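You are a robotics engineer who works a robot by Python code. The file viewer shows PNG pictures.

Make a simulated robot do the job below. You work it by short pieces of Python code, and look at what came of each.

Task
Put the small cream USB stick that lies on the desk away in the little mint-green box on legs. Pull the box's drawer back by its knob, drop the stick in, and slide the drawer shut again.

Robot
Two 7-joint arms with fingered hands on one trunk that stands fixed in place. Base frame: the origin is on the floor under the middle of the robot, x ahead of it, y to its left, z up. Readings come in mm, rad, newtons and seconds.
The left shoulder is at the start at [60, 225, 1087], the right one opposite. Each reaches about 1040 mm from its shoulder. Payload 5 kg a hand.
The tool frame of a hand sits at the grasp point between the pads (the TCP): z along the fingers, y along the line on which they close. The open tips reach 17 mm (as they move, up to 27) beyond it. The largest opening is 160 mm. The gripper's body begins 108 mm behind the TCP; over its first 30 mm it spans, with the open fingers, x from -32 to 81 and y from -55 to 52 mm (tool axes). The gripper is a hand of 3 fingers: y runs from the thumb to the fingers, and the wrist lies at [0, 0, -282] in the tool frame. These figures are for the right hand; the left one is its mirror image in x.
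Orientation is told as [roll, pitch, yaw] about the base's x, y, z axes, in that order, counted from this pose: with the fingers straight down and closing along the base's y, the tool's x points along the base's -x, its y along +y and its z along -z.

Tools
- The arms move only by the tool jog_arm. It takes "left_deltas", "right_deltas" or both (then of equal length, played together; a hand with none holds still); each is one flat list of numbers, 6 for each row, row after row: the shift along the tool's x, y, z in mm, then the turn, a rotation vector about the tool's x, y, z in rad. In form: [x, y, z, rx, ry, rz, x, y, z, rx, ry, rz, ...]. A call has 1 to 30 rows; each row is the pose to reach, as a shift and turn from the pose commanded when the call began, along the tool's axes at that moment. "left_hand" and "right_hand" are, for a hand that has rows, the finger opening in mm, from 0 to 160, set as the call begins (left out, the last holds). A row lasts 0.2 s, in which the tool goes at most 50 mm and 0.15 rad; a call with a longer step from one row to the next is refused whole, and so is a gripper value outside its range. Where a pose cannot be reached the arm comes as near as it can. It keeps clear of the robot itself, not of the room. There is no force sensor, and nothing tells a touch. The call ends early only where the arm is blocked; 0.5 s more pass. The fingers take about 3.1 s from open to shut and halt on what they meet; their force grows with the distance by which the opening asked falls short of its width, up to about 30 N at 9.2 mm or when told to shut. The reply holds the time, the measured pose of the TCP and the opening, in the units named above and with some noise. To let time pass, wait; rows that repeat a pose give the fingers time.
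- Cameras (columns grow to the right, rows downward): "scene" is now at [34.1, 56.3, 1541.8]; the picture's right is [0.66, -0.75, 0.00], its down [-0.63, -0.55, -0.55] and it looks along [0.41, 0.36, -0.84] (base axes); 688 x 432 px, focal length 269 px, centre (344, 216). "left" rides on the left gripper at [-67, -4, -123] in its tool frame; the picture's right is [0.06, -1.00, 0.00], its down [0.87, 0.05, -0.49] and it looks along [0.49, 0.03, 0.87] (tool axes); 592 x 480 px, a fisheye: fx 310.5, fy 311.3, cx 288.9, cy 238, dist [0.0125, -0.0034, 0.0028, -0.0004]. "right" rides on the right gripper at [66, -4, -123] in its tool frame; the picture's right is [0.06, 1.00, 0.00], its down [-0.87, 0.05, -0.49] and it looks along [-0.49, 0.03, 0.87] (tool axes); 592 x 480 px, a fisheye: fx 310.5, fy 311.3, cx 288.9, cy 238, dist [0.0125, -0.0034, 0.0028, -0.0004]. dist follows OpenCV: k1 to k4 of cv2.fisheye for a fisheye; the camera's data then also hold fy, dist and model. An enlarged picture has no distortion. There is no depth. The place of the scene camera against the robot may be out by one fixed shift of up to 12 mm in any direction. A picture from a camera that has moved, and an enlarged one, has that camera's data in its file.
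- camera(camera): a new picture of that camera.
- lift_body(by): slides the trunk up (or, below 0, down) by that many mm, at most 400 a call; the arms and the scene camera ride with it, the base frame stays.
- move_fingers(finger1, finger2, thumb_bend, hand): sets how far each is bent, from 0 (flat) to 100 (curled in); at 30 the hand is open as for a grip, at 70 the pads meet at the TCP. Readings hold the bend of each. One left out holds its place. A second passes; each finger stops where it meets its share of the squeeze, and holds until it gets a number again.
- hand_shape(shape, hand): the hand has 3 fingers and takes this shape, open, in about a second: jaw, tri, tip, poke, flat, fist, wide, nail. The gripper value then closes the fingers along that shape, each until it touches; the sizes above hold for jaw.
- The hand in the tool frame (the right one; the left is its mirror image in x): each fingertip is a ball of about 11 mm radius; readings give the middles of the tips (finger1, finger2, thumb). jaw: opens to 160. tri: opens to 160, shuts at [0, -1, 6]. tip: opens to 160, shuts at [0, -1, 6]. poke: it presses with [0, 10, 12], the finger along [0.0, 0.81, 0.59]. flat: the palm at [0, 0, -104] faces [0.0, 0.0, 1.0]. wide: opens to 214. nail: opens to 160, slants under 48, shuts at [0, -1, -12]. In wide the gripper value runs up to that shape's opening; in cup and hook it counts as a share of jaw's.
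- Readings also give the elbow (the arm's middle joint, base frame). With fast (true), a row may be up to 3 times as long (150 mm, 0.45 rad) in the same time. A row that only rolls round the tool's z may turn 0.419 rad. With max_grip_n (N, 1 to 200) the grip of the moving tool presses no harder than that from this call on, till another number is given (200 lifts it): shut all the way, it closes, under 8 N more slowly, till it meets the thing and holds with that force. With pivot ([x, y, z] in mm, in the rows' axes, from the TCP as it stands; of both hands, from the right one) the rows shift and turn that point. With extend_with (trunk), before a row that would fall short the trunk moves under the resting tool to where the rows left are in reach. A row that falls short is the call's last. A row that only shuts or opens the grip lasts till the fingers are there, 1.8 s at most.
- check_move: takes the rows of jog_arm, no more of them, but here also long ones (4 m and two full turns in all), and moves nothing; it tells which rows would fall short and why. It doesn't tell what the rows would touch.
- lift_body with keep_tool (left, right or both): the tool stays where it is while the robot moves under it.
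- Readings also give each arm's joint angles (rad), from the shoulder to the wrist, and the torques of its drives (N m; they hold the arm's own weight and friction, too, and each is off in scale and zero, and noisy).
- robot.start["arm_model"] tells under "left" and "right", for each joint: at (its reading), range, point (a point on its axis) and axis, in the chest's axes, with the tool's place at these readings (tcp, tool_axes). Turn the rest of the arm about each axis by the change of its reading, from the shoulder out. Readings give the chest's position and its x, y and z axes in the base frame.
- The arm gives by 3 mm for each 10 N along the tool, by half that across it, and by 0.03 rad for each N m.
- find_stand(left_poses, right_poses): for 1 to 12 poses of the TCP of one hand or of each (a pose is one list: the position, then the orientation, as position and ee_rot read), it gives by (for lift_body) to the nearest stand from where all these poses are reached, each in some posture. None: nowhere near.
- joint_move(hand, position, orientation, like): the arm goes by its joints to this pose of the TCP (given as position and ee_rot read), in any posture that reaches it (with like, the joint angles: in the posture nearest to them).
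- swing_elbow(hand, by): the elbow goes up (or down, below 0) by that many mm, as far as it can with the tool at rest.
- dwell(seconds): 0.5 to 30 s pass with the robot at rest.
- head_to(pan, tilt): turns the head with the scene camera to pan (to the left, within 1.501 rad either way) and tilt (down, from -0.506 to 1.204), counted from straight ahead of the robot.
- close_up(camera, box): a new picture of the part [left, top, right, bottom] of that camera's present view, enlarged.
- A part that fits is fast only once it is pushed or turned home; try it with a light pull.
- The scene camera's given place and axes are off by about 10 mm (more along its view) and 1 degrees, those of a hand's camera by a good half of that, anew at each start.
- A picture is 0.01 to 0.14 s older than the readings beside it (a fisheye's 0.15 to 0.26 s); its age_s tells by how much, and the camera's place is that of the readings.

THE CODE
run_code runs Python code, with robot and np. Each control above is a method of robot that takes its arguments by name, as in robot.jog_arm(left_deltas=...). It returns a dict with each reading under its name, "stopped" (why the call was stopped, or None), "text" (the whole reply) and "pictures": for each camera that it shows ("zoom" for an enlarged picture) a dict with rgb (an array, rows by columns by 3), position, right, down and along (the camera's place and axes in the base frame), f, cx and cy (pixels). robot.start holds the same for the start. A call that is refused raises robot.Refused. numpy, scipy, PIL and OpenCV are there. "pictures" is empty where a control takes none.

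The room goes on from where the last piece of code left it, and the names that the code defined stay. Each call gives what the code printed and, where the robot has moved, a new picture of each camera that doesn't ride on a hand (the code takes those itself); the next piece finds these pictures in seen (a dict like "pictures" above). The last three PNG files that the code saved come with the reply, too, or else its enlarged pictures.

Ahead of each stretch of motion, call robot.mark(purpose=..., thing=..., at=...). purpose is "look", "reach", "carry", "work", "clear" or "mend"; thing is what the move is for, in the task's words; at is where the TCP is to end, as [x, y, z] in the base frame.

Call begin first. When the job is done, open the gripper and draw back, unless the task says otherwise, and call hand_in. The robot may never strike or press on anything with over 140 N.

Request:
begin()

```text
The code runs in /workdir/runs/start0.
time: 0.0
left_position: [166.5, 545.1, 1290.7]
left_ee_rot: [0.0, -0.003, 0.001]
left_finger_gap: 159.6
left_shape: jaw
left_bend: [30.0, 30.0, 30.0]
left_fingertips: [[-14.7, 91.5, 5.5], [14.4, 90.9, 5.8], [0.1, -92.3, 6.1]]
left_joint angles: [0.621, -0.445, -0.129, 1.599, -1.059, 2.149, -0.009]
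left_joint torques: [-0.08, -5.94, 3.82, -8.66, 0.08, -0.1, -0.08]
left_elbow: [-55.4, 285.4, 1471.7]
right_position: [528.7, 52.3, 1203.8]
right_ee_rot: [-0.001, -0.001, 0.0]
right_finger_gap: 159.7
right_shape: jaw
right_bend: [30.0, 30.0, 30.0]
right_fingertips: [[15.0, 89.9, 7.5], [-14.8, 90.4, 6.9], [0.6, -91.8, 5.2]]
right_joint angles: [-0.782, 0.604, -0.15, 1.192, -0.803, 1.902, -1.51]
right_joint torques: [-7.12, -22.33, 0.73, -7.96, -0.05, 0.12, 0.5]
right_elbow: [248.8, -158.1, 1437.6]
trunk travel left (down, up): [-475.0, 115.0]
chest position: [-1.8, 0.3, 1097.5]
chest axes: [[1.0, 0.0002, 0.0], [-0.0002, 1.0, -0.0001], [0.0, 0.0001, 1.0]]
head pan, tilt: [0.719, 0.99]
at 0 s; pictures: scene
```

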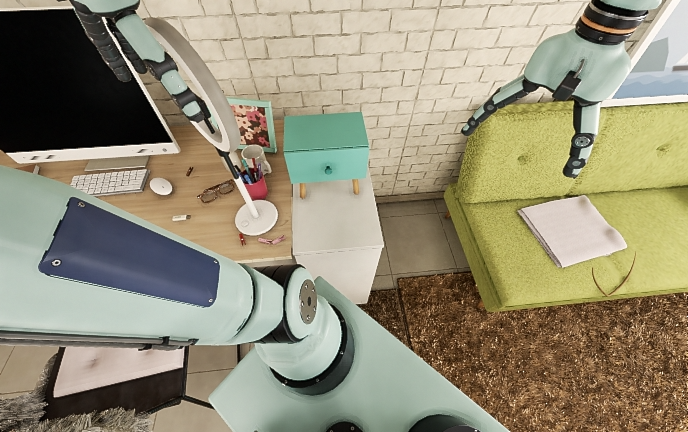

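```python
import numpy as np, json
from PIL import Image
s=robot.start
print(s.keys())
for k,v in s.items():
    if k not in('pictures','text'): print(k,v)
p=s['pictures']['scene']
print({k:v for k,v in p.items() if k!='rgb'})
Image.fromarray(p['rgb']).resize((1376,864),Image.LANCZOS).save('a.png')
r=robot.close_up(camera='scene',box=[260,95,400,215])
print(r['text'])
z1=r['pictures']['zoom'];print({k:v for k,v in z1.items() if k!='rgb'}, z1['rgb'].shape)
Image.fromarray(z1['rgb']).save('b.png')
r=robot.close_up(camera='scene',box=[140,160,300,260])
z2=r['pictures']['zoom'];print({k:v for k,v in z2.items() if k!='rgb'}, z2['rgb'].shape)
Image.fromarray(z2['rgb']).save('c.png')
```

```text
dict_keys(['stopped', 'text', 'time', 'left_position', 'left_ee_rot', 'left_finger_gap', 'left_shape', 'left_bend', 'left_fingertips', 'left_joint angles', 'left_joint torques', 'left_elbow', 'right_position', 'right_ee_rot', 'right_finger_gap', 'right_shape', 'right_bend', 'right_fingertips', 'right_joint angles', 'right_joint torques', 'right_elbow', 'trunk travel left (down, up)', 'chest position', 'chest axes', 'head pan, tilt', 'pictures', 'arm_model'])
stopped None
time 0.0
left_position [166.5, 545.1, 1290.7]
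left_ee_rot [0.0, -0.003, 0.001]
left_finger_gap 159.6
left_shape jaw
left_bend [30.0, 30.0, 30.0]
left_fingertips [[-14.7, 91.5, 5.5], [14.4, 90.9, 5.8], [0.1, -92.3, 6.1]]
left_joint angles [0.621, -0.445, -0.129, 1.599, -1.059, 2.149, -0.009]
left_joint torques [-0.08, -5.94, 3.82, -8.66, 0.08, -0.1, -0.08]
left_elbow [-55.4, 285.4, 1471.7]
right_position [528.7, 52.3, 1203.8]
right_ee_rot [-0.001, -0.001, 0.0]
right_finger_gap 159.7
right_shape jaw
right_bend [30.0, 30.0, 30.0]
right_fingertips [[15.0, 89.9, 7.5], [-14.8, 90.4, 6.9], [0.6, -91.8, 5.2]]
right_joint angles [-0.782, 0.604, -0.15, 1.192, -0.803, 1.902, -1.51]
right_joint torques [-7.12, -22.33, 0.73, -7.96, -0.05, 0.12, 0.5]
right_elbow [248.8, -158.1, 1437.6]
trunk travel left (down, up) [-475.0, 115.0]
chest position [-1.8, 0.3, 1097.5]
chest axes [[1.0, 0.0002, 0.0], [-0.0002, 1.0, -0.0001], [0.0, 0.0001, 1.0]]
head pan, tilt [0.719, 0.99]
arm_model {'left': {'at': [0.62064, -0.44488, -0.12846, 1.59907, -1.05889, 2.14902, -0.0082], 'range': [[-2.25147, 2.25147], [-1.46608, 2.05949], [-2.56563, 2.56563], [0.03491, 2.56563], [-2.86234, 2.86234], [-2.86234, 2.86234], [-3.00197, 3.00197]], 'point': [[60.0, 166.1, -171.3], [60.0, 224.7, -10.9], [17.8, 233.6, 101.6], [-55.2, 283.0, 371.4], [6.9, 369.4, 426.1], [166.3, 545.0, 464.6], [166.4, 545.0, 394.6]], 'axis': [[0.0, 0.3428, 0.9394], [-0.5816, 0.7642, -0.2789], [0.3502, -0.0742, -0.9338], [-0.6709, 0.6758, -0.3053], [-0.6633, -0.731, -0.1603], [-0.8666, -0.0072, 0.499], [-0.0014, 0.0004, 1.0]], 'slides': [False, False, False, False, False, False, False], 'tcp': [166.7, 544.9, 182.9], 'tool_axes': [[-1.0, -0.0004, -0.0014], [-0.0004, 1.0, -0.0004], [0.0014, -0.0004, -1.0]]}, 'right': {'at': [-0.78191, 0.60458, -0.14923, 1.19258, -0.80268, 1.90276, -1.51058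], 'range': [[-2.25147, 2.25147], [-1.46608, 2.05949], [-2.56563, 2.56563], [0.03491, 2.56563], [-2.86234, 2.86234], [-2.86234, 2.86234], [-3.00197, 3.00197]], 'point': [[60.0, -166.4, -171.4], [60.0, -225.0, -10.9], [108.6, -213.6, 98.7], [248.5, -162.6, 340.4], [341.8, -97.9, 377.9], [529.9, 51.6, 376.6], [529.9, 51.6, 306.6]], 'axis': [[0.0, 0.343, -0.9393], [-0.7047, 0.6665, 0.2434], [0.4033, 0.094, 0.9102], [-0.61, 0.7691, 0.1908], [0.7828, 0.6222, -0.0054], [-0.052, 0.8649, -0.4992], [-0.0004, 0.0011, -1.0]], 'slides': [False, False, False, False, False, False, False], 'tcp': [529.8, 51.9, 94.9], 'tool_axes': [[-1.0, 0.0004, 0.0004], [0.0004, 1.0, 0.0011], [-0.0004, 0.0011, -1.0]]}}
{'position': array([  34.1,   56.3, 1541.8]), 'right': array([ 6.590e-01, -7.521e-01,  1.000e-04]), 'down': array([-0.6284, -0.5507, -0.5494]), 'along': array([ 0.4133,  0.362 , -0.8355]), 'f': 268.8, 'cx': 344.0, 'cy': 216.0, 'age_s': 0.12}
3.60 times; it has an f, cx and cy of its own
{'position': array([  34.1,   56.3, 1541.8]), 'right': array([ 6.590e-01, -7.521e-01,  1.000e-04]), 'down': array([-0.6284, -0.5507, -0.5494]), 'along': array([ 0.4133,  0.362 , -0.8355]), 'f': 967.7, 'cx': 394.4, 'cy': 435.6, 'age_s': 0.12} (432, 688, 3)
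{'position': array([  34.1,   56.3, 1541.8]), 'right': array([ 6.590e-01, -7.521e-01,  1.000e-04]), 'down': array([-0.6284, -0.5507, -0.5494]), 'along': array([ 0.4133,  0.362 , -0.8355]), 'f': 1155.8, 'cx': 877.2, 'cy': 241.8, 'age_s': 0.12} (432, 688, 3)
at 0 s; pictures: a.png, b.png, c.png
```

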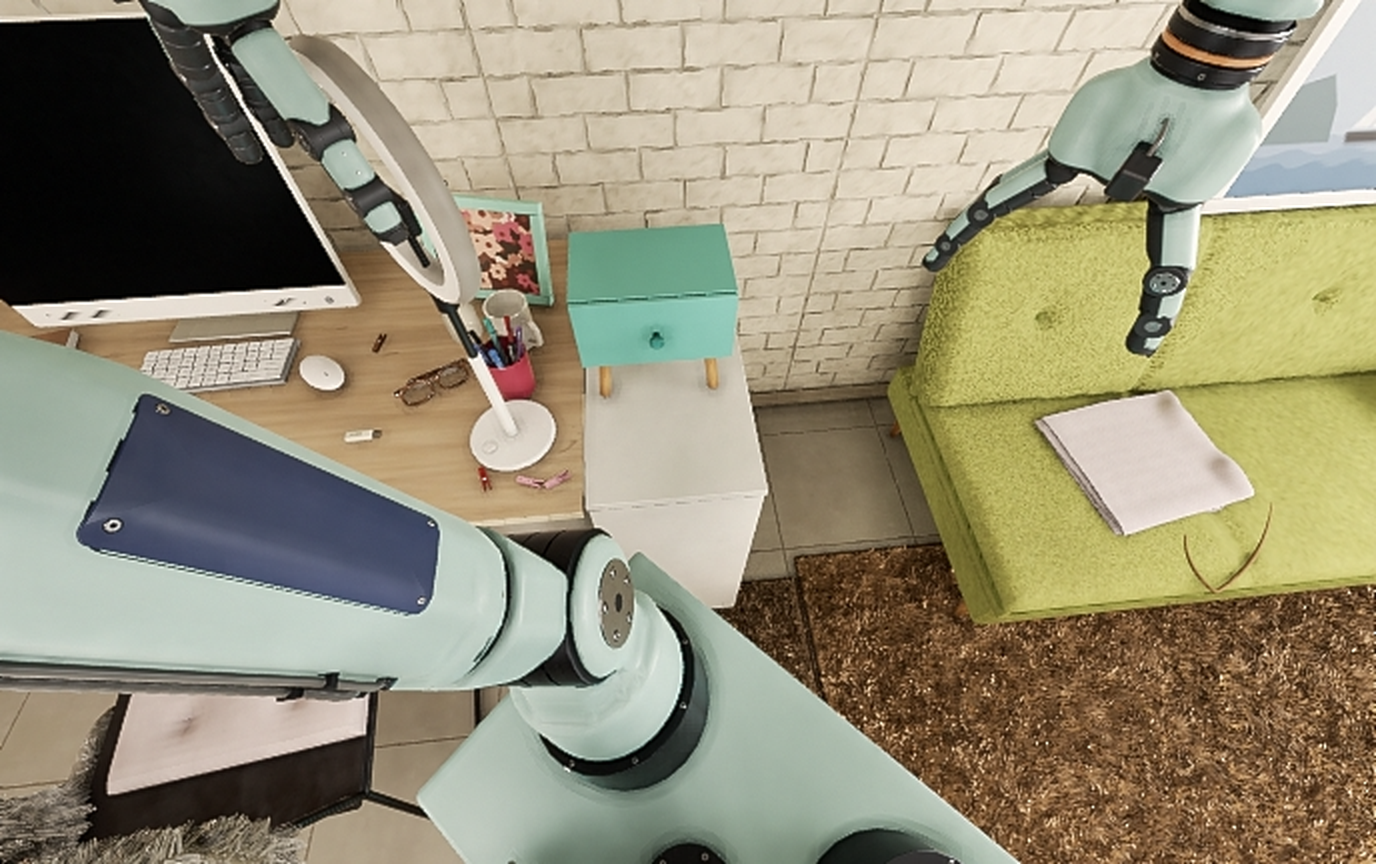

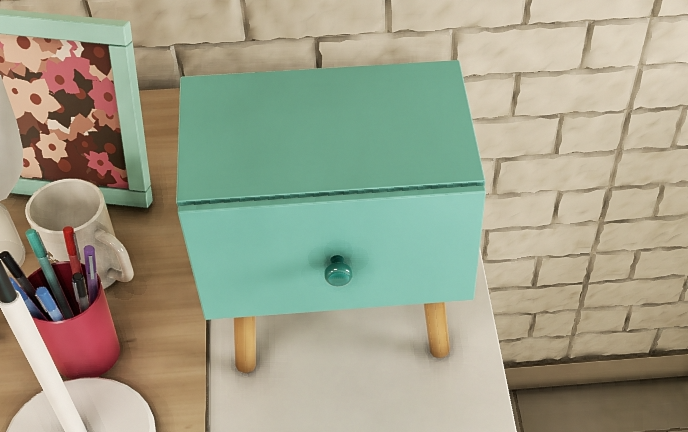

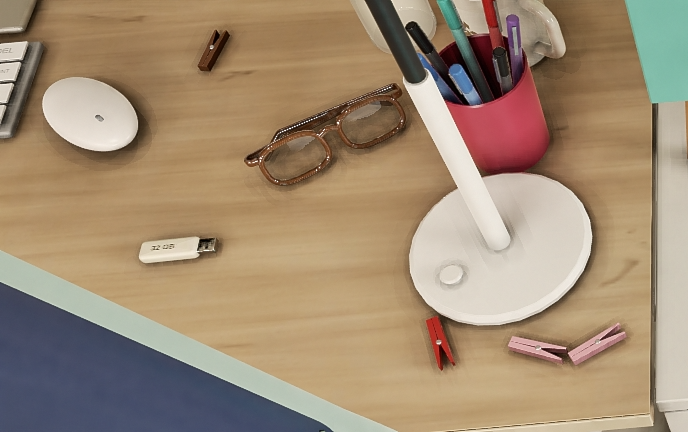

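```python
P0={'scene':robot.start['pictures']['scene']}
for c in ('left','right'):
    r=robot.camera(camera=c); p=r['pictures'][c]; P0[c]=p
    print({k:v for k,v in p.items() if k!='rgb'})
    Image.fromarray(p['rgb']).resize((1184,960),Image.LANCZOS).save(c+'.png')
```

```text
{'position': array([ 233. ,  540.5, 1415.7]), 'right': array([-6.150e-02, -9.981e-01, -1.000e-04]), 'down': array([-0.8693,  0.0536,  0.4913]), 'along': array([-0.4904,  0.0303, -0.871 ]), 'f': 310.5, 'cx': 288.9, 'cy': 238.0, 'fy': 311.3, 'dist': array([ 0.0125, -0.0034,  0.0028, -0.0004]), 'model': 'fisheye', 'age_s': 0.227}
{'position': array([ 464.1,   48.2, 1327.3]), 'right': array([-0.0609,  0.9982,  0.0017]), 'down': array([0.87  , 0.0523, 0.4903]), 'along': array([ 0.4893,  0.0313, -0.8716]), 'f': 310.5, 'cx': 288.9, 'cy': 238.0, 'fy': 311.3, 'dist': array([ 0.0125, -0.0034,  0.0028, -0.0004]), 'model': 'fisheye', 'age_s': 0.198}
at 0 s; pictures: left.png, right.png
```

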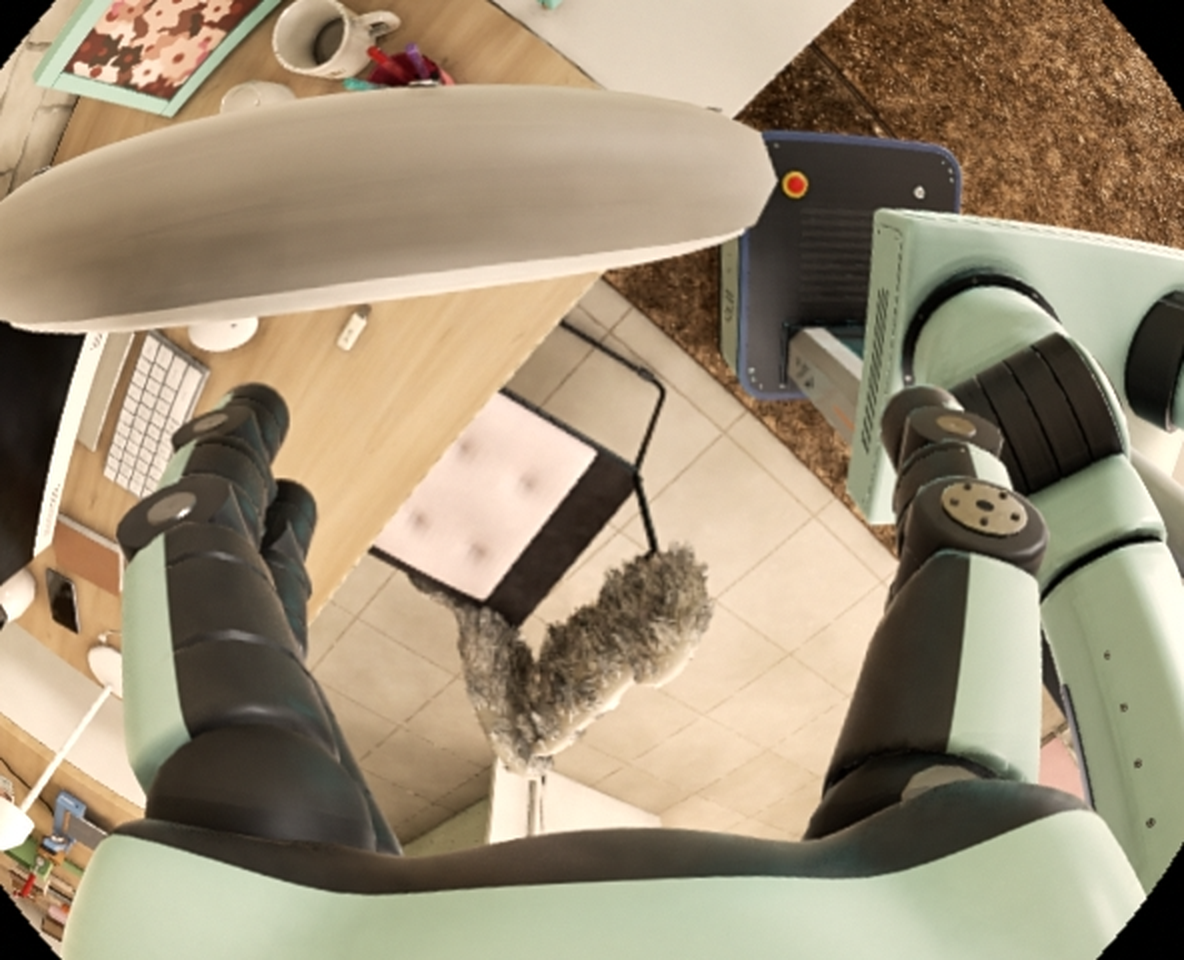

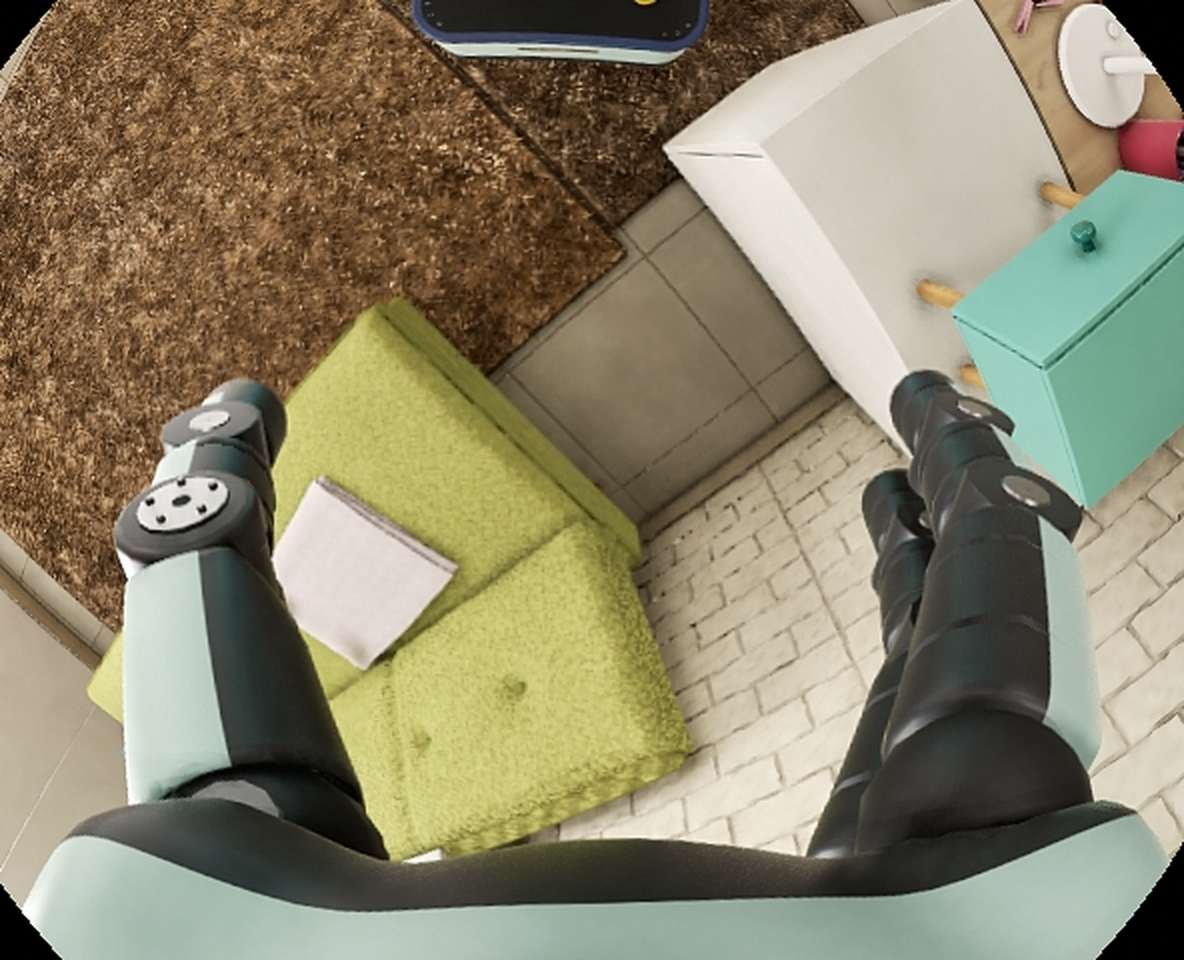

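```python
import cv2
from scipy.spatial.transform import Rotation as Rot
def ray(p,u,v):
    if p.get('model')=='fisheye':
        K=np.array([[p['f'],0,p['cx']],[0,p['fy'],p['cy']],[0,0,1.]])
        xd=(u-p['cx'])/p['f']; yd=(v-p['cy'])/p['fy']; rd=np.hypot(xd,yd)
        k=p['dist']; th=rd
        for _ in range(20):
            f=th*(1+k[0]*th**2+k[1]*th**4+k[2]*th**6+k[3]*th**8)-rd
            df=1+3*k[0]*th**2+5*k[1]*th**4+7*k[2]*th**6+9*k[3]*th**8
            th-=f/df
        d=np.array([np.sin(th)*xd/max(rd,1e-9),np.sin(th)*yd/max(rd,1e-9),np.cos(th)])
    else:
        d=np.array([(u-p['cx'])/p['f'],(v-p['cy'])/p.get('fy',p['f']),1.])
    w=d[0]*np.array(p['right'])+d[1]*np.array(p['down'])+d[2]*np.array(p['along'])
    return np.array(p['position'],float), w/np.linalg.norm(w)
def proj(p,X):
    d=np.array(X,float)-p['position']; x,y,z=d@p['right'],d@p['down'],d@p['along']
    if p.get('model')=='fisheye':
        r=np.hypot(x,y); th=np.arctan2(r,z); k=p['dist']
        rd=th*(1+k[0]*th**2+k[1]*th**4+k[2]*th**6+k[3]*th**8)
        return np.array([p['cx']+p['f']*rd*x/r,p['cy']+p['fy']*rd*y/r])
    return np.array([p['cx']+p['f']*x/z,p['cy']+p.get('fy',p['f'])*y/z])
def tri(*rs):
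    A=np.zeros((3,3));b=np.zeros(3)
    for o,d in rs:
        M=np.eye(3)-np.outer(d,d);A+=M;b+=M@o
    X=np.linalg.solve(A,b)
    return X,[round(float(np.linalg.norm(np.cross(X-o,d))),1) for o,d in rs]
def onz(r,z):
    o,d=r; return o+d*(z-o[2])/d[2]
def zoom(cam,box,name=None):
    r=robot.close_up(camera=cam,box=box); z=r['pictures']['zoom']
    if name: Image.fromarray(z['rgb']).save(name)
    return z
np.set_printoptions(precision=1,suppress=True)
zr=zoom('right',[440,40,592,270],'a.png'); print({k:v for k,v in zr.items() if k!='rgb'},zr['rgb'].shape)
zl=zoom('left',[90,120,230,220],'b.png'); print({k:v for k,v in zl.items() if k!='rgb'},zl['rgb'].shape)
zr2=zoom('right',[320,0,592,170],'c.png'); print({k:v for k,v in zr2.items() if k!='rgb'},zr2['rgb'].shape)
```

```text
{'position': array([ 464.1,   48.2, 1327.3]), 'right': array([-0.1,  1. ,  0. ]), 'down': array([0.9, 0.1, 0.5]), 'along': array([ 0.5,  0. , -0.9]), 'f': 257.6, 'cx': 39.3, 'cy': 552.3, 'age_s': 0.198} (592, 592, 3)
{'position': array([ 233. ,  540.5, 1415.7]), 'right': array([-0.1, -1. , -0. ]), 'down': array([-0.9,  0.1,  0.5]), 'along': array([-0.5,  0. , -0.9]), 'f': 997.8, 'cx': 783.5, 'cy': 556.8, 'age_s': 0.227} (592, 592, 3)
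{'position': array([ 464.1,   48.2, 1327.3]), 'right': array([-0.1,  1. ,  0. ]), 'down': array([0.9, 0.1, 0.5]), 'along': array([ 0.5,  0. , -0.9]), 'f': 289.8, 'cx': -29.7, 'cy': 621.3, 'age_s': 0.198} (592, 592, 3)
at 0 s; pictures: a.png, b.png, c.png
```

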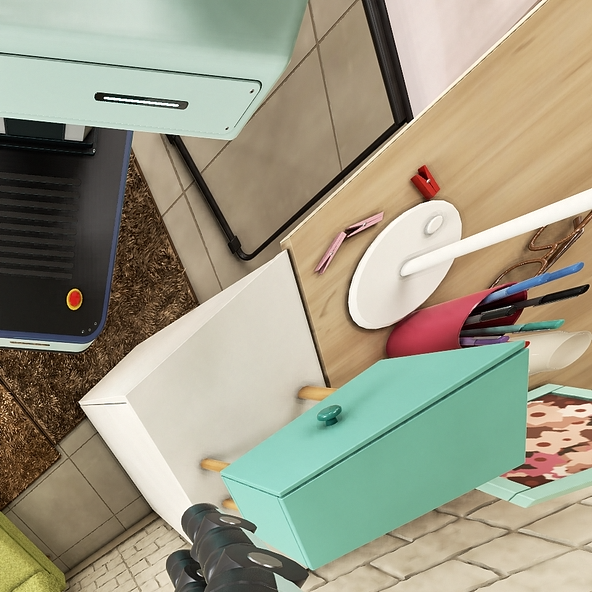

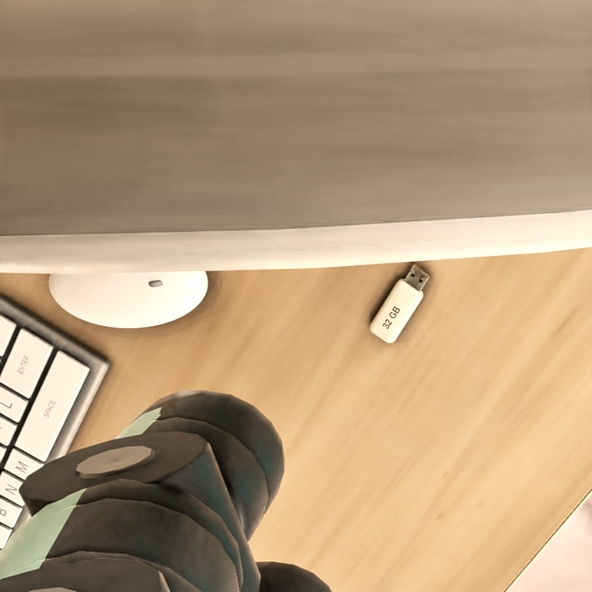

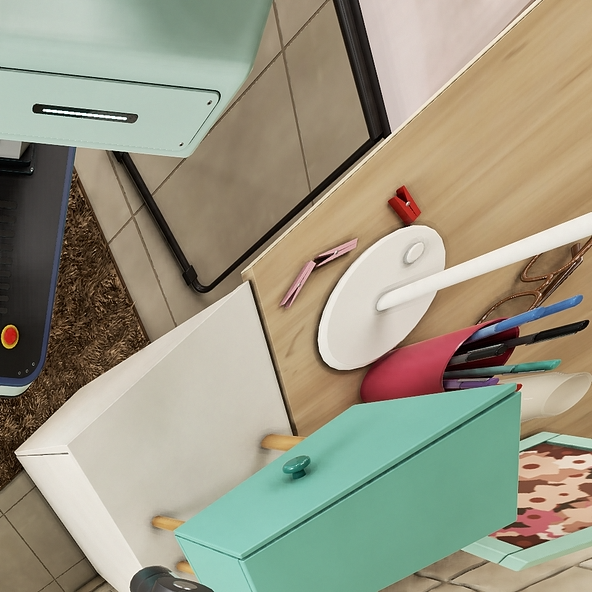

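```python
pts={'knob':((338,273),(330,414)),'ftr':((484,190),(281,496)),'ftl':((177,207),(527,342)),'fbl':((205,319),(379,361)),'fbr':((474,299),(221,473)),
'tbr':((459,60),(313,569)),'tbl':((181,76),(525,464)),'legl':((245,370),(301,393)),'legr':((438,355),(203,464))}
B={}
for k,(a,b) in pts.items():
    X,e=tri(ray(z1,*a),ray(zr,*b));B[k]=X;print(k,X,e)
for k,(a,b) in {'usb_end':((140,253),(381,337)),'usb_plug':((216,244),(420,268)),'mousewheel':((99,118),(155,283))}.items():
    X,e=tri(ray(z2,*a),ray(zl,*b));B[k]=X;print(k,X,e)
for k,(a,b) in {'lampbtn':((452,272),(435,224)),'lampfoot':((498,243),(405,270)),'deskcorner':((655,412),(283,239)),'pegred':((438,345),(426,182))}.items():
    X,e=tri(ray(z2,*a),ray(zr,*b));B[k]=X;print(k,X,e)
S=P0['scene']
print('cab fr', tri(ray(S,383,247),ray(zr,127,401)))
print('cab fl', tri(ray(S,293,255),ray(zr,288,250)))
```

```text
knob [447.8 483.8 896.6] [4.6, 4.6]
ftr [556.7 410.8 963. ] [4.6, 4.6]
ftl [368.8 591.2 965.2] [4.1, 4.1]
fbl [367.9 589.3 822.8] [4.2, 4.2]
fbr [553.4 405.9 828.8] [5.6, 5.6]
tbr [681.5 540.3 959.1] [7.2, 7.2]
tbl [492.7 726.7 959.9] [3.4, 3.4]
legl [405.8 596.1 698.8] [4.0, 4.0]
legr [558.6 448.  699. ] [7.0, 7.0]
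usb_end [ 33.1 835.5 747.6] [13.7, 13.7]
usb_plug [ 78.5 795.8 750.2] [13.2, 13.2]
mousewheel [ 82.7 963.3 771. ] [15.0, 15.0]
lampbtn [180.2 648.  732.4] [2.4, 2.4]
lampfoot [226.4 652.  719.6] [2.0, 2.0]
deskcorner [205.9 430.7 722.6] [5.5, 5.5]
pegred [133.4 613.5 716.9] [0.9, 0.9]
cab fr (array([441.3, 232.4, 702.7]), [0.7, 0.7])
cab fl (array([213.1, 442.8, 713.3]), [1.8, 1.8])
at 0 s; pictures: none, as the robot has not moved
```

```python
z3=zoom('scene',[40,0,300,200],'a.png'); print({k:v for k,v in z3.items() if k!='rgb'},z3['rgb'].shape)
zl2=zoom('left',[60,0,420,200],'b.png'); print({k:v for k,v in zl2.items() if k!='rgb'},zl2['rgb'].shape)
zr3=zoom('right',[500,0,592,150],'c.png'); print({k:v for k,v in zr3.items() if k!='rgb'},zr3['rgb'].shape)
```

```text
{'position': array([  34.1,   56.3, 1541.8]), 'right': array([ 0.7, -0.8,  0. ]), 'down': array([-0.6, -0.6, -0.5]), 'along': array([ 0.4,  0.4, -0.8]), 'f': 580.6, 'cx': 719.8, 'cy': 466.6, 'age_s': 0.12} (432, 688, 3)
{'position': array([ 233. ,  540.5, 1415.7]), 'right': array([-0.1, -1. , -0. ]), 'down': array([-0.9,  0.1,  0.5]), 'along': array([-0.5,  0. , -0.9]), 'f': 333.6, 'cx': 402.2, 'cy': 525.1, 'age_s': 0.227} (592, 592, 3)
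{'position': array([ 464.1,   48.2, 1327.3]), 'right': array([-0.1,  1. ,  0. ]), 'down': array([0.9, 0.1, 0.5]), 'along': array([ 0.5,  0. , -0.9]), 'f': 329.0, 'cx': -113.7, 'cy': 705.3, 'age_s': 0.198} (592, 592, 3)
at 0 s; pictures: a.png, b.png, c.png
```

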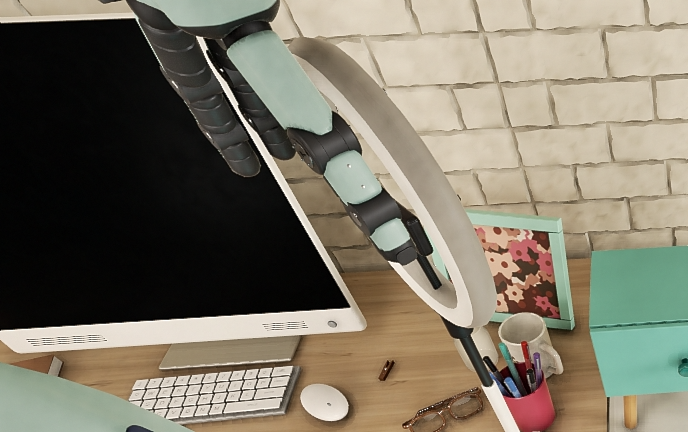

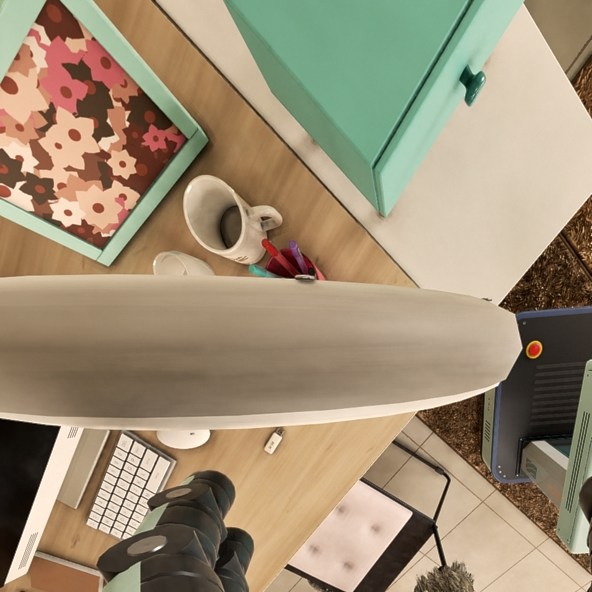

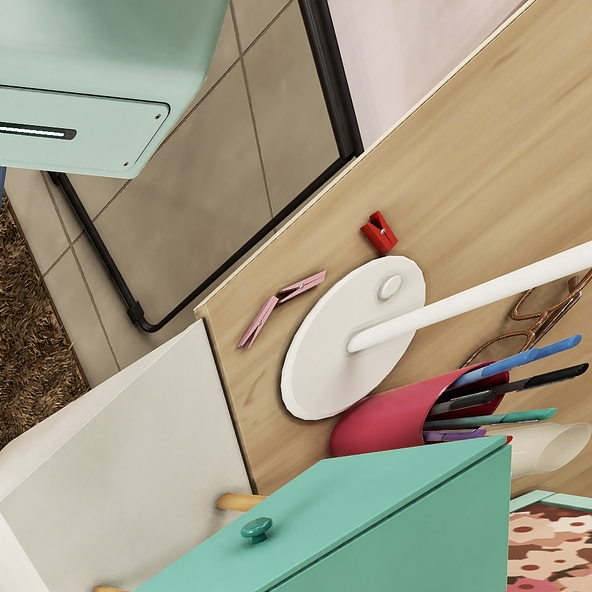

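```python
def grid(z,name,scale=2,box=None,step=20):
    im=Image.fromarray(z['rgb'])
    if box is None: box=(0,0,im.size[0],im.size[1])
    im=im.crop(box).resize(((box[2]-box[0])*scale,(box[3]-box[1])*scale),Image.LANCZOS)
    im.save(name)
zl3=zoom('left',[220,0,330,40],'a.png'); print({k:v for k,v in zl3.items() if k!='rgb'},zl3['rgb'].shape)
zk=zoom('scene',[275,105,385,205],'b.png'); print({k:v for k,v in zk.items() if k!='rgb'},zk['rgb'].shape)
zr4=zoom('right',[500,85,575,150],'c.png'); print({k:v for k,v in zr4.items() if k!='rgb'},zr4['rgb'].shape)
```

```text
{'position': array([ 233. ,  540.5, 1415.7]), 'right': array([-0.1, -1. , -0. ]), 'down': array([-0.9,  0.1,  0.5]), 'along': array([-0.5,  0. , -0.9]), 'f': 1323.7, 'cx': 372.4, 'cy': 1423.9, 'age_s': 0.227} (592, 592, 3)
{'position': array([  34.1,   56.3, 1541.8]), 'right': array([ 0.7, -0.8,  0. ]), 'down': array([-0.6, -0.6, -0.5]), 'along': array([ 0.4,  0.4, -0.8]), 'f': 1161.2, 'cx': 404.5, 'cy': 479.5, 'age_s': 0.12} (432, 688, 3)
{'position': array([ 464.1,   48.2, 1327.3]), 'right': array([-0.1,  1. ,  0. ]), 'down': array([0.9, 0.1, 0.5]), 'along': array([ 0.5,  0. , -0.9]), 'f': 917.7, 'cx': -761.1, 'cy': 814.9, 'age_s': 0.198} (592, 592, 3)
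at 0 s; pictures: a.png, b.png, c.png
```

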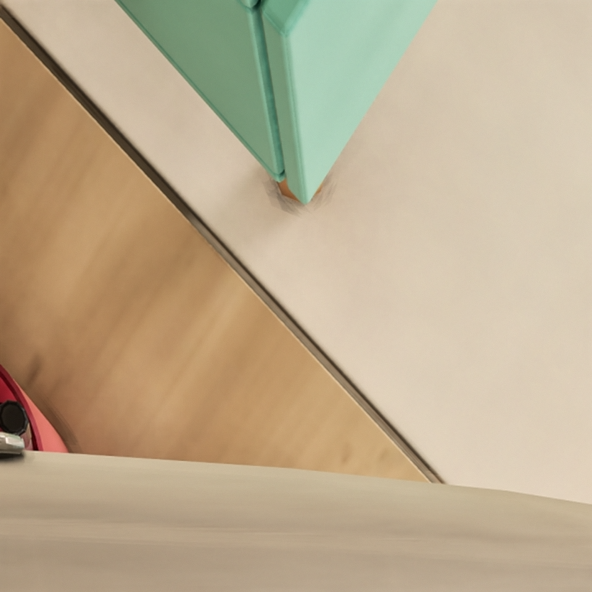

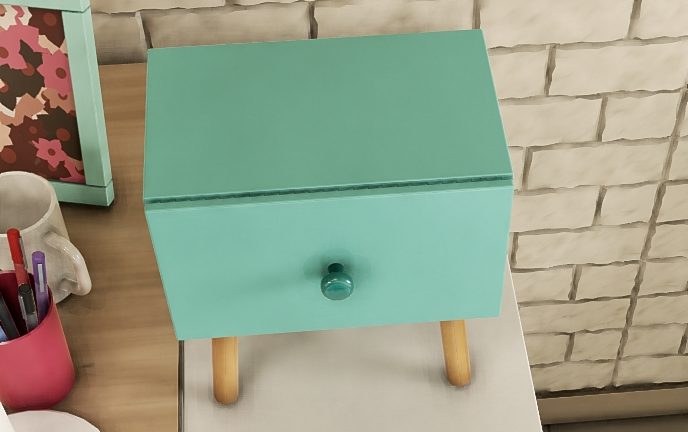

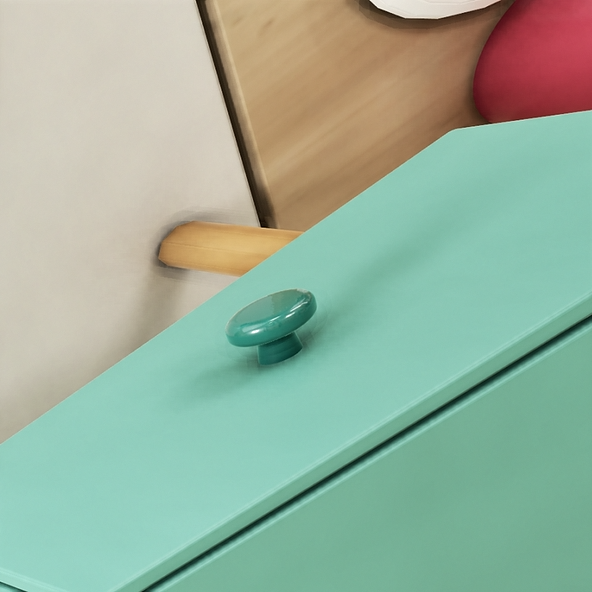

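```python
from PIL import ImageDraw
R0=np.diag([-1.,1,-1])
def Rm(e): return Rot.from_euler('xyz',e).as_matrix()@R0
def eul(R): return Rot.from_matrix(R@R0.T).as_euler('xyz')
def tips(r,h):
    R=Rm(r[h+'_ee_rot']); return [np.array(r[h+'_position'])+R@np.array(t) for t in r[h+'_fingertips']]
def ball(p,X,rad,n=40):
    d=X-p['position']; L=np.linalg.norm(d); d=d/L
    a=np.cross(d,[0.3,0.2,1]);a/=np.linalg.norm(a);b=np.cross(d,a)
    return [tuple(proj(p,X+rad*(np.cos(t)*a+np.sin(t)*b))) for t in np.linspace(0,2*np.pi,n)]
ims=[];ZT={}
for h in('left','right'):
    T=tips(robot.start,h)
    for i,X in enumerate(T):
        u,v=proj(P0[h],X)
        z=zoom(h,[int(u-40),int(v-40),int(u+40),int(v+40)]);ZT[h,i]=z
        im=Image.fromarray(z['rgb']);d=ImageDraw.Draw(im);d.line(ball(z,X,11),fill='red',width=1)
        print(h,i,proj(z,X),z['f'])
        ims.append(im)
W=Image.new('RGB',(592*3,592*2))
for i,im in enumerate(ims): W.paste(im,(592*(i%3),592*(i//3)))
W.save('a.png')
ims=[]
for h in('left','right'):
    T=tips(robot.start,h)
    for i,X in enumerate(T):
        u,v=proj(S,X)
        z=zoom('scene',[int(u-57),int(max(0,v-36)),int(u+57),int(v+36)]);ZT['s',h,i]=z
        im=Image.fromarray(z['rgb']);d=ImageDraw.Draw(im);d.line(ball(z,X,11),fill='red',width=1)
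        print(h,i,proj(z,X),z['f'])
        ims.append(im)
W=Image.new('RGB',(688*3,432*2))
for i,im in enumerate(ims): W.paste(im,(688*(i%3),432*(i//3)))
W.save('b.png')
```

```text
left 0 [335.7 310.1] 1537.2
left 1 [326. 288.] 1670.9
left 2 [264.7 308.1] 1581.2
right 0 [268.6 312.6] 1558.9
right 1 [267.4 289.2] 1679.4
right 2 [330.1 310.9] 1551.6
left 0 [349.2 221.1] 1612.8
left 1 [347.  220.6] 1612.8
left 2 [348.4 220.4] 1612.8
right 0 [346.7 219.6] 1612.8
right 1 [345.6 219.9] 1612.8
right 2 [345.7 217.4] 1612.8
at 0 s; pictures: a.png
```

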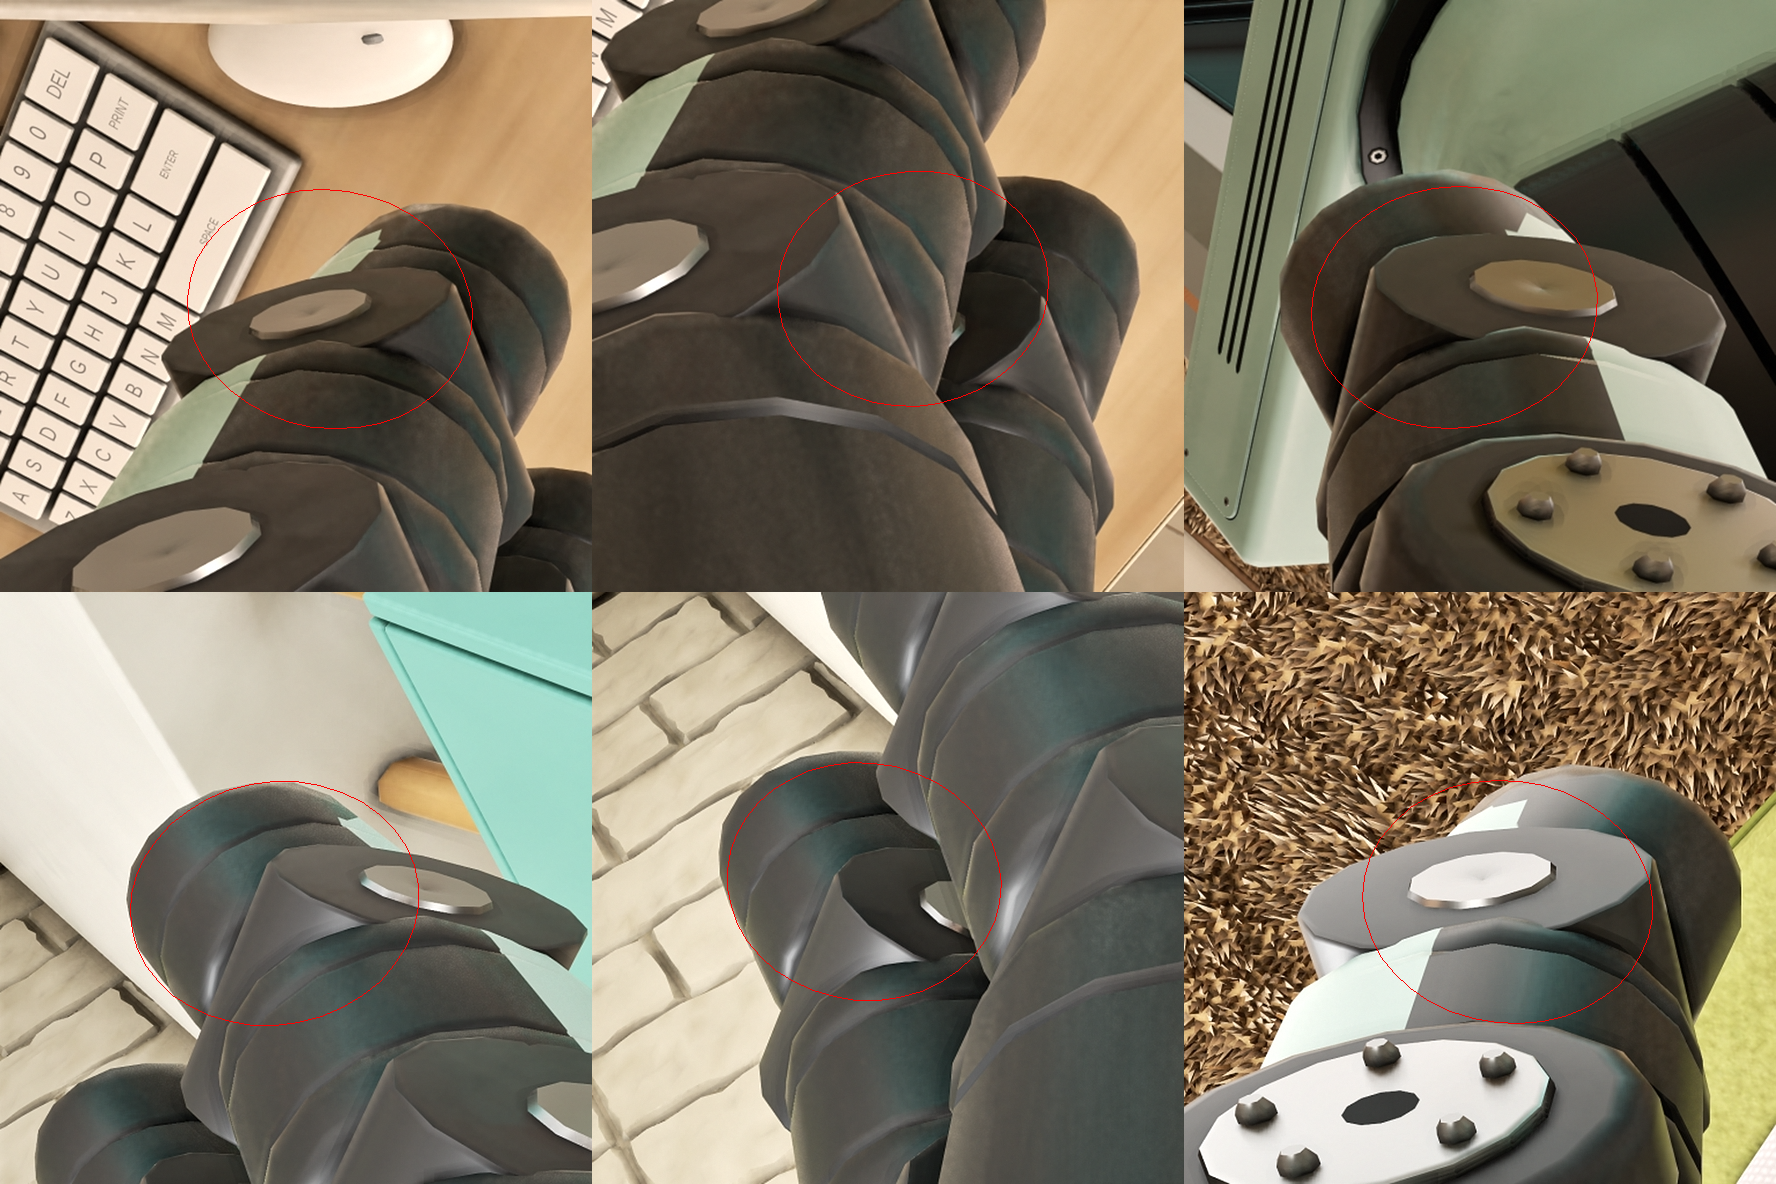

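View /workdir/runs/start0/b.png

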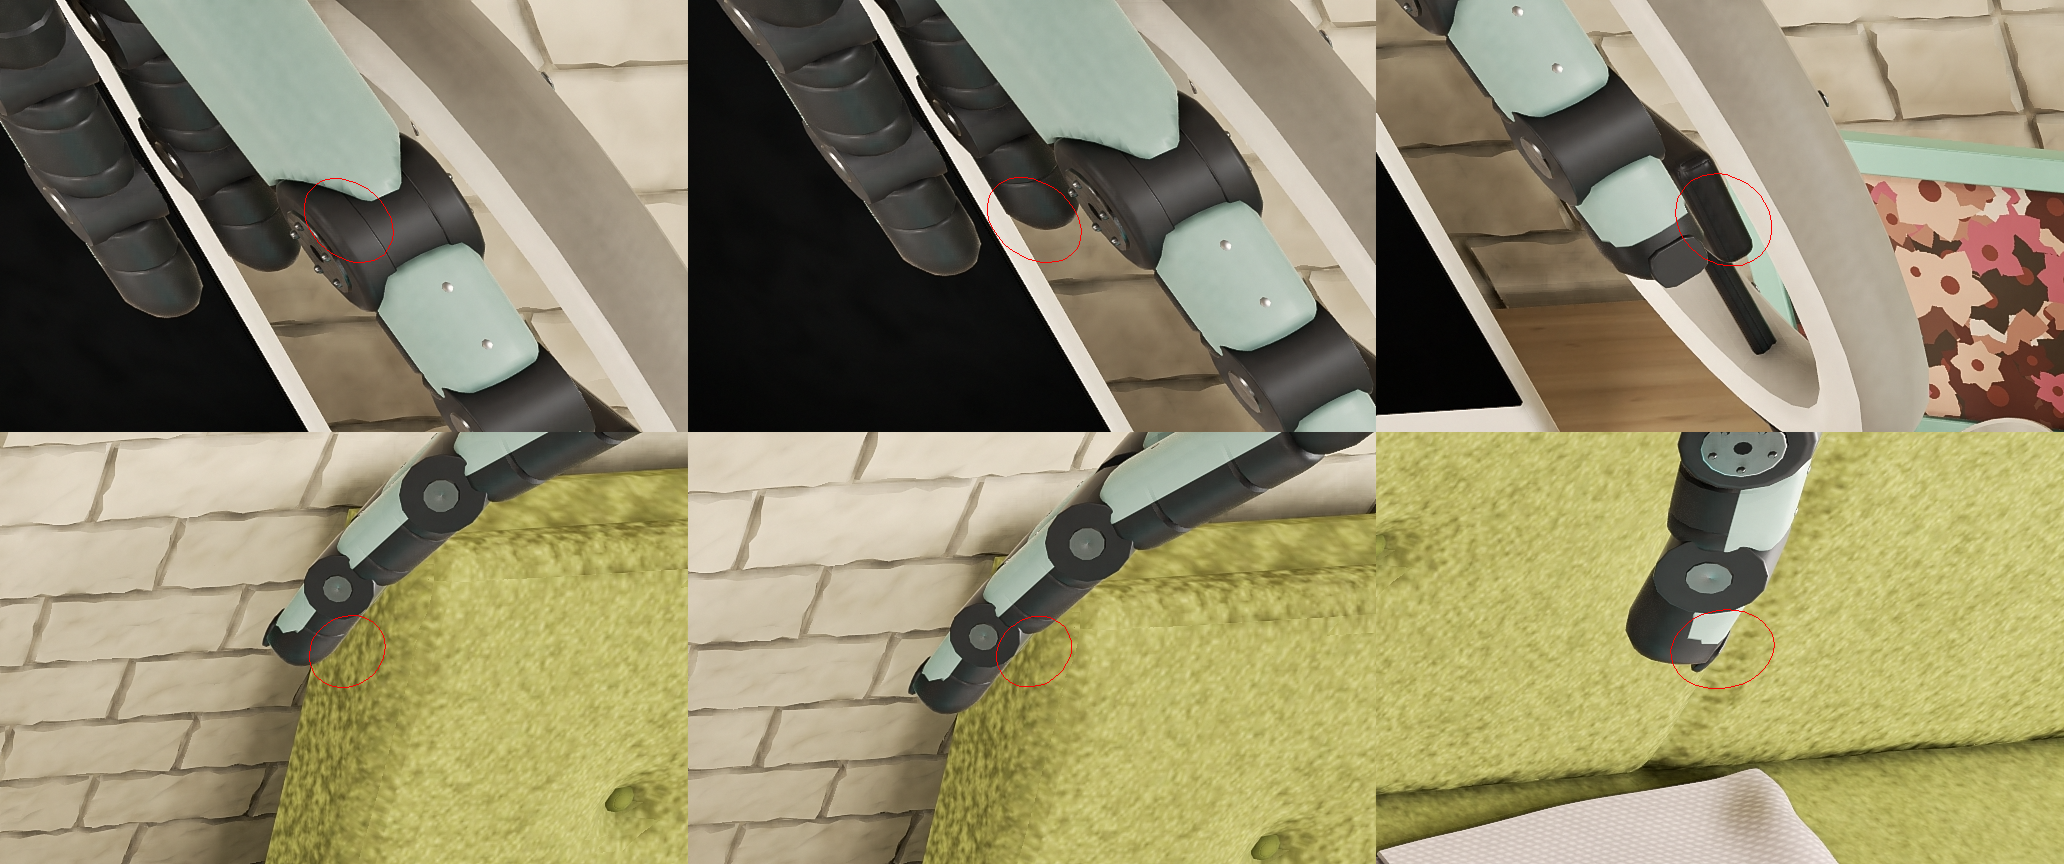

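```python
from scipy.optimize import least_squares
def corr(p,c):
    # c: 6 numbers, shift and turn in the camera's own axes
    A=np.array([p['right'],p['down'],p['along']],float).T
    U,_,Vt=np.linalg.svd(A);A=U@Vt
    A2=A@Rot.from_rotvec(c[3:]).as_matrix()
    q=dict(p);q['position']=np.array(p['position'])+A@c[:3];q['right'],q['down'],q['along']=A2.T
    return q
OBS=[] # name, cam, pic, uv
def ob(n,cam,p,uv): OBS.append((n,cam,{k:v for k,v in p.items() if k!='rgb'},np.array(uv,float)))
for k,(a,b) in pts.items():
    if k not in('knob','legl','legr'): ob(k,'scene',z1,a);ob(k,'right',zr,b)
ob('knob','scene',zk,(337,286));ob('knob','right',zr4,(270,316));ob('knob','left',zl2,(475,87))
ob('ftl','left',zl3,(286,36));ob('fbl','left',zl3,(305,205))
for k,(a,b) in {'usb_end':((140,253),(381,337)),'usb_plug':((216,244),(420,268)),'mousewheel':((99,118),(155,283)),'kbd':((12,138),(108,364))}.items():
    ob(k,'scene',z2,a);ob(k,'left',zl,b)
for k,(a,b) in {'lampbtn':((452,272),(390,287)),'pegred':((438,343),(383,232))}.items():
    ob(k,'scene',z2,a);ob(k,'right',zr3,b)
ob('cabfr','scene',S,(383,247));ob('cabfr','right',zr,(127,401))
ob('estop','left',zl2,(534,349));ob('estop','right',zr,(74,299))
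ob('framebr','left',zl2,(208,141));ob('framebr','scene',zk,(113,204))
FIX={}
for h,i,uv in[('left',0,(257,232)),('left',1,(241,234)),('left',2,(279,236)),('right',0,(303,202)),('right',2,(296,193))]:
    FIX[h+str(i)]=tips(robot.start,h)[i]; ob(h+str(i),'scene',ZT['s',h,i],uv)
for h,i,uv in[('left',0,(335.7+34,310+14)),('left',2,(264.7+32,308-14)),('right',0,(268.6+42,312.6+3)),('right',2,(330+44,311-14))]:
    FIX[h+str(i)]=tips(robot.start,h)[i]; ob(h+str(i),h,ZT[h,i],uv)
CAL={c:np.zeros(6) for c in('scene','left','right')}
def bundle(OBS,FIX,extra=None,verbose=True):
    names=sorted({o[0] for o in OBS if o[0] not in FIX})
    X0=[tri(*[ray(o[2],*o[3]) for o in OBS if o[0]==n])[0] for n in names]
    cams=('scene','left','right')
    x0=np.concatenate([np.zeros(18)]+X0)
    def res(x,det=False):
        C={c:x[6*i:6*i+6]*np.array([1,1,1,.001,.001,.001]) for i,c in enumerate(cams)}
        X=dict(FIX);X.update({n:x[18+3*i:21+3*i] for i,n in enumerate(names)})
        r=[];D=[]
        for n,cam,p,uv in OBS:
            o,d=ray(corr(p,C[cam]),*uv);v=X[n]-o;L=np.linalg.norm(v)
            e=np.cross(v,d); sg=np.hypot(1.5 if n in FIX else 0.6,0.0015*L)
            r+=list(e/sg);D.append((n,cam,round(np.linalg.norm(e),1)))
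        r+=list(x[0:3]/9)+list(x[3:6]/12)
        for j in(6,12): r+=list(x[j:j+3]/4)+list(x[j+3:j+6]/7)
        if extra: r+=list(extra(X))
        return (C,X,D) if det else np.array(r)
    s=least_squares(res,x0,loss='soft_l1')
    C,X,D=res(s.x,True)
    if verbose:
        for c in C: print(c,C[c][:3],C[c][3:]*1000)
        for n in names: print(n,X[n],[d[1:] for d in D if d[0]==n])
        print([d for d in D if d[0] in FIX])
    return C,X
def extra(X):
    return [(X['ftl'][2]-X['ftr'][2])/1,(X['fbl'][2]-X['fbr'][2])/1,(X['tbl'][2]-X['tbr'][2]),(X['tbl'][2]-X['ftl'][2])/2,*(X['ftl']-X['fbl'])[:2],*(X['ftr']-X['fbr'])[:2],(X['usb_end'][2]-X['usb_plug'][2])/2,(X['usb_end'][2]-X['pegred'][2]+3)/4]
CAL,X=bundle(OBS,FIX,extra)
```

```text
scene [  5.  -11.    5.2] [-19.3  14.   20.7]
left [-2.7  0.2 -5.6] [-3.4 -8.   6.7]
right [-5.  -0.3 -1.1] [-5.7  2.  -2.8]
cabfr [443.5 222.8 703.4] [('scene', np.float64(7.7)), ('right', np.float64(4.1))]
estop [168.2 135.8 233. ] [('left', np.float64(1.4)), ('right', np.float64(1.2))]
fbl [371.  557.3 844.1] [('scene', np.float64(0.8)), ('right', np.float64(0.7)), ('left', np.float64(0.7))]
fbr [549.9 383.6 844.3] [('scene', np.float64(1.7)), ('right', np.float64(1.2))]
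framebr [498.5 805.9 733.5] [('left', np.float64(0.9)), ('scene', np.float64(2.0))]
ftl [371.1 556.8 981.5] [('scene', np.float64(3.5)), ('right', np.float64(0.9)), ('left', np.float64(2.2))]
ftr [550.  383.6 981.3] [('scene', np.float64(1.4)), ('right', np.float64(0.5))]
kbd [  35.1 1051.8  723.2] [('scene', np.float64(0.4)), ('left', np.float64(0.2))]
knob [446.3 456.3 912.3] [('scene', np.float64(1.1)), ('right', np.float64(1.2)), ('left', np.float64(0.5))]
lampbtn [191.1 619.9 751.4] [('scene', np.float64(1.4)), ('right', np.float64(1.0))]
mousewheel [ 95.8 975.4 754.5] [('scene', np.float64(0.9)), ('left', np.float64(0.4))]
pegred [145.7 589.2 737.8] [('scene', np.float64(0.5)), ('right', np.float64(0.4))]
tbl [488.9 677.3 982. ] [('scene', np.float64(0.2)), ('right', np.float64(0.2))]
tbr [664.  498.7 982.1] [('scene', np.float64(1.2)), ('right', np.float64(0.4))]
usb_end [ 43.2 843.9 734.2] [('scene', np.float64(1.3)), ('left', np.float64(0.7))]
usb_plug [ 88.4 804.3 734.1] [('scene', np.float64(1.3)), ('left', np.float64(0.7))]
[('left0', 'scene', np.float64(2.2)), ('left1', 'scene', np.float64(3.0)), ('left2', 'scene', np.float64(2.0)), ('right0', 'scene', np.float64(0.9)), ('right2', 'scene', np.float64(2.0)), ('left0', 'left', np.float64(4.0)), ('left2', 'left', np.float64(2.0)), ('right0', 'right', np.float64(0.4)), ('right2', 'right', np.float64(1.2))]
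at 0 s; pictures: none, as the robot has not moved
```

```python
def C(p,cam): return corr(p,CAL[cam])
print('pole foot',tri(ray(C(z2,'scene'),498,243),ray(C(zr3,'right'),356,344)))
print('pole dir',tri(ray(C(z2,'scene'),414,80),(np.array([236,625,0.]),np.array([0,0,1.]))))
print('ring bottom',tri(ray(C(z3,'scene'),458,328),(np.array([236,625,0.]),np.array([0,0,1.]))))
for k,(a,b) in {'deskcorner':((655,412),(195,309))}.items(): print(k,tri(ray(C(z2,'scene'),*a),ray(C(zr3,'right'),*b)))
for k,a in {'glassL':(247,160),'glassM':(290,185),'glassR':(405,125),'pegbrown':(213,52),'mouse':(90,125),'deskedge':(400,431)}.items(): print(k,onz(ray(C(z2,'scene'),*a),735))
for a in[(600,272),(500,395),(310,620)]: print('deskedge',onz(ray(C(P0['left'],'left'),a[0]/2,a[1]/2),730))
print('monitor br',tri(ray(C(z3,'scene'),333,324),ray(C(zl2,'left'),78,425)))
print('monitor bl',tri(ray(C(S,'scene'),17,163),ray(C(P0['left'],'left'),19,279)))
def ringpts(c,R,yaw,tilt,off):
    nrm=np.array([np.cos(yaw)*np.cos(tilt),np.sin(yaw)*np.cos(tilt),np.sin(tilt)]);a=np.cross([0,0,1],nrm);a/=np.linalg.norm(a);b=np.cross(nrm,a)
    return [np.array(c)+off*nrm+R*(np.cos(t)*a+np.sin(t)*b) for t in np.linspace(0,2*np.pi,73)]
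def drawring(c,R,yaw,tilt,w):
    for nm,p,cam,sc in(('a.png',z3,'scene',2),('b.png',P0['left'],'left',2)):
        im=Image.fromarray(p['rgb']);im=im.resize((im.size[0]*sc,im.size[1]*sc));d=ImageDraw.Draw(im);q=C(p,cam)
        for off,col in((-w,'red'),(w,'blue')): d.line([tuple(proj(q,X)*sc) for X in ringpts(c,R,yaw,tilt,off)],fill=col)
        im.save(nm)
drawring([236,625,1180],140,0.1,0,15)
```

```text
pole foot (array([235.4, 621.5, 743.4]), [1.2, 1.2])
pole dir (array([236.4, 624.9, 942.6]), [0.5, 0.5])
ring bottom (array([ 236.7,  624.7, 1046.8]), [0.8, 0.8])
deskcorner (array([213.9, 417. , 729. ]), [3.3, 3.3])
glassL [153.5 858.4 735. ]
glassM [161.6 807.5 735. ]
glassR [265.  784.3 735. ]
pegbrown [205.1 988.8 735. ]
mouse [ 87.1 997.8 735. ]
deskedge [ 80.6 553.6 735. ]
deskedge [101.9 530.4 730. ]
deskedge [-37.8 659.  730. ]
deskedge [-393.2 1026.1  730. ]
monitor br (array([ 168.3, 1056.5,  854.8]), [34.5, 34.5])
monitor bl (array([-210.6, 1515.2,  782.4]), [18.0, 18.0])
at 0 s; pictures: a.png, b.png
```

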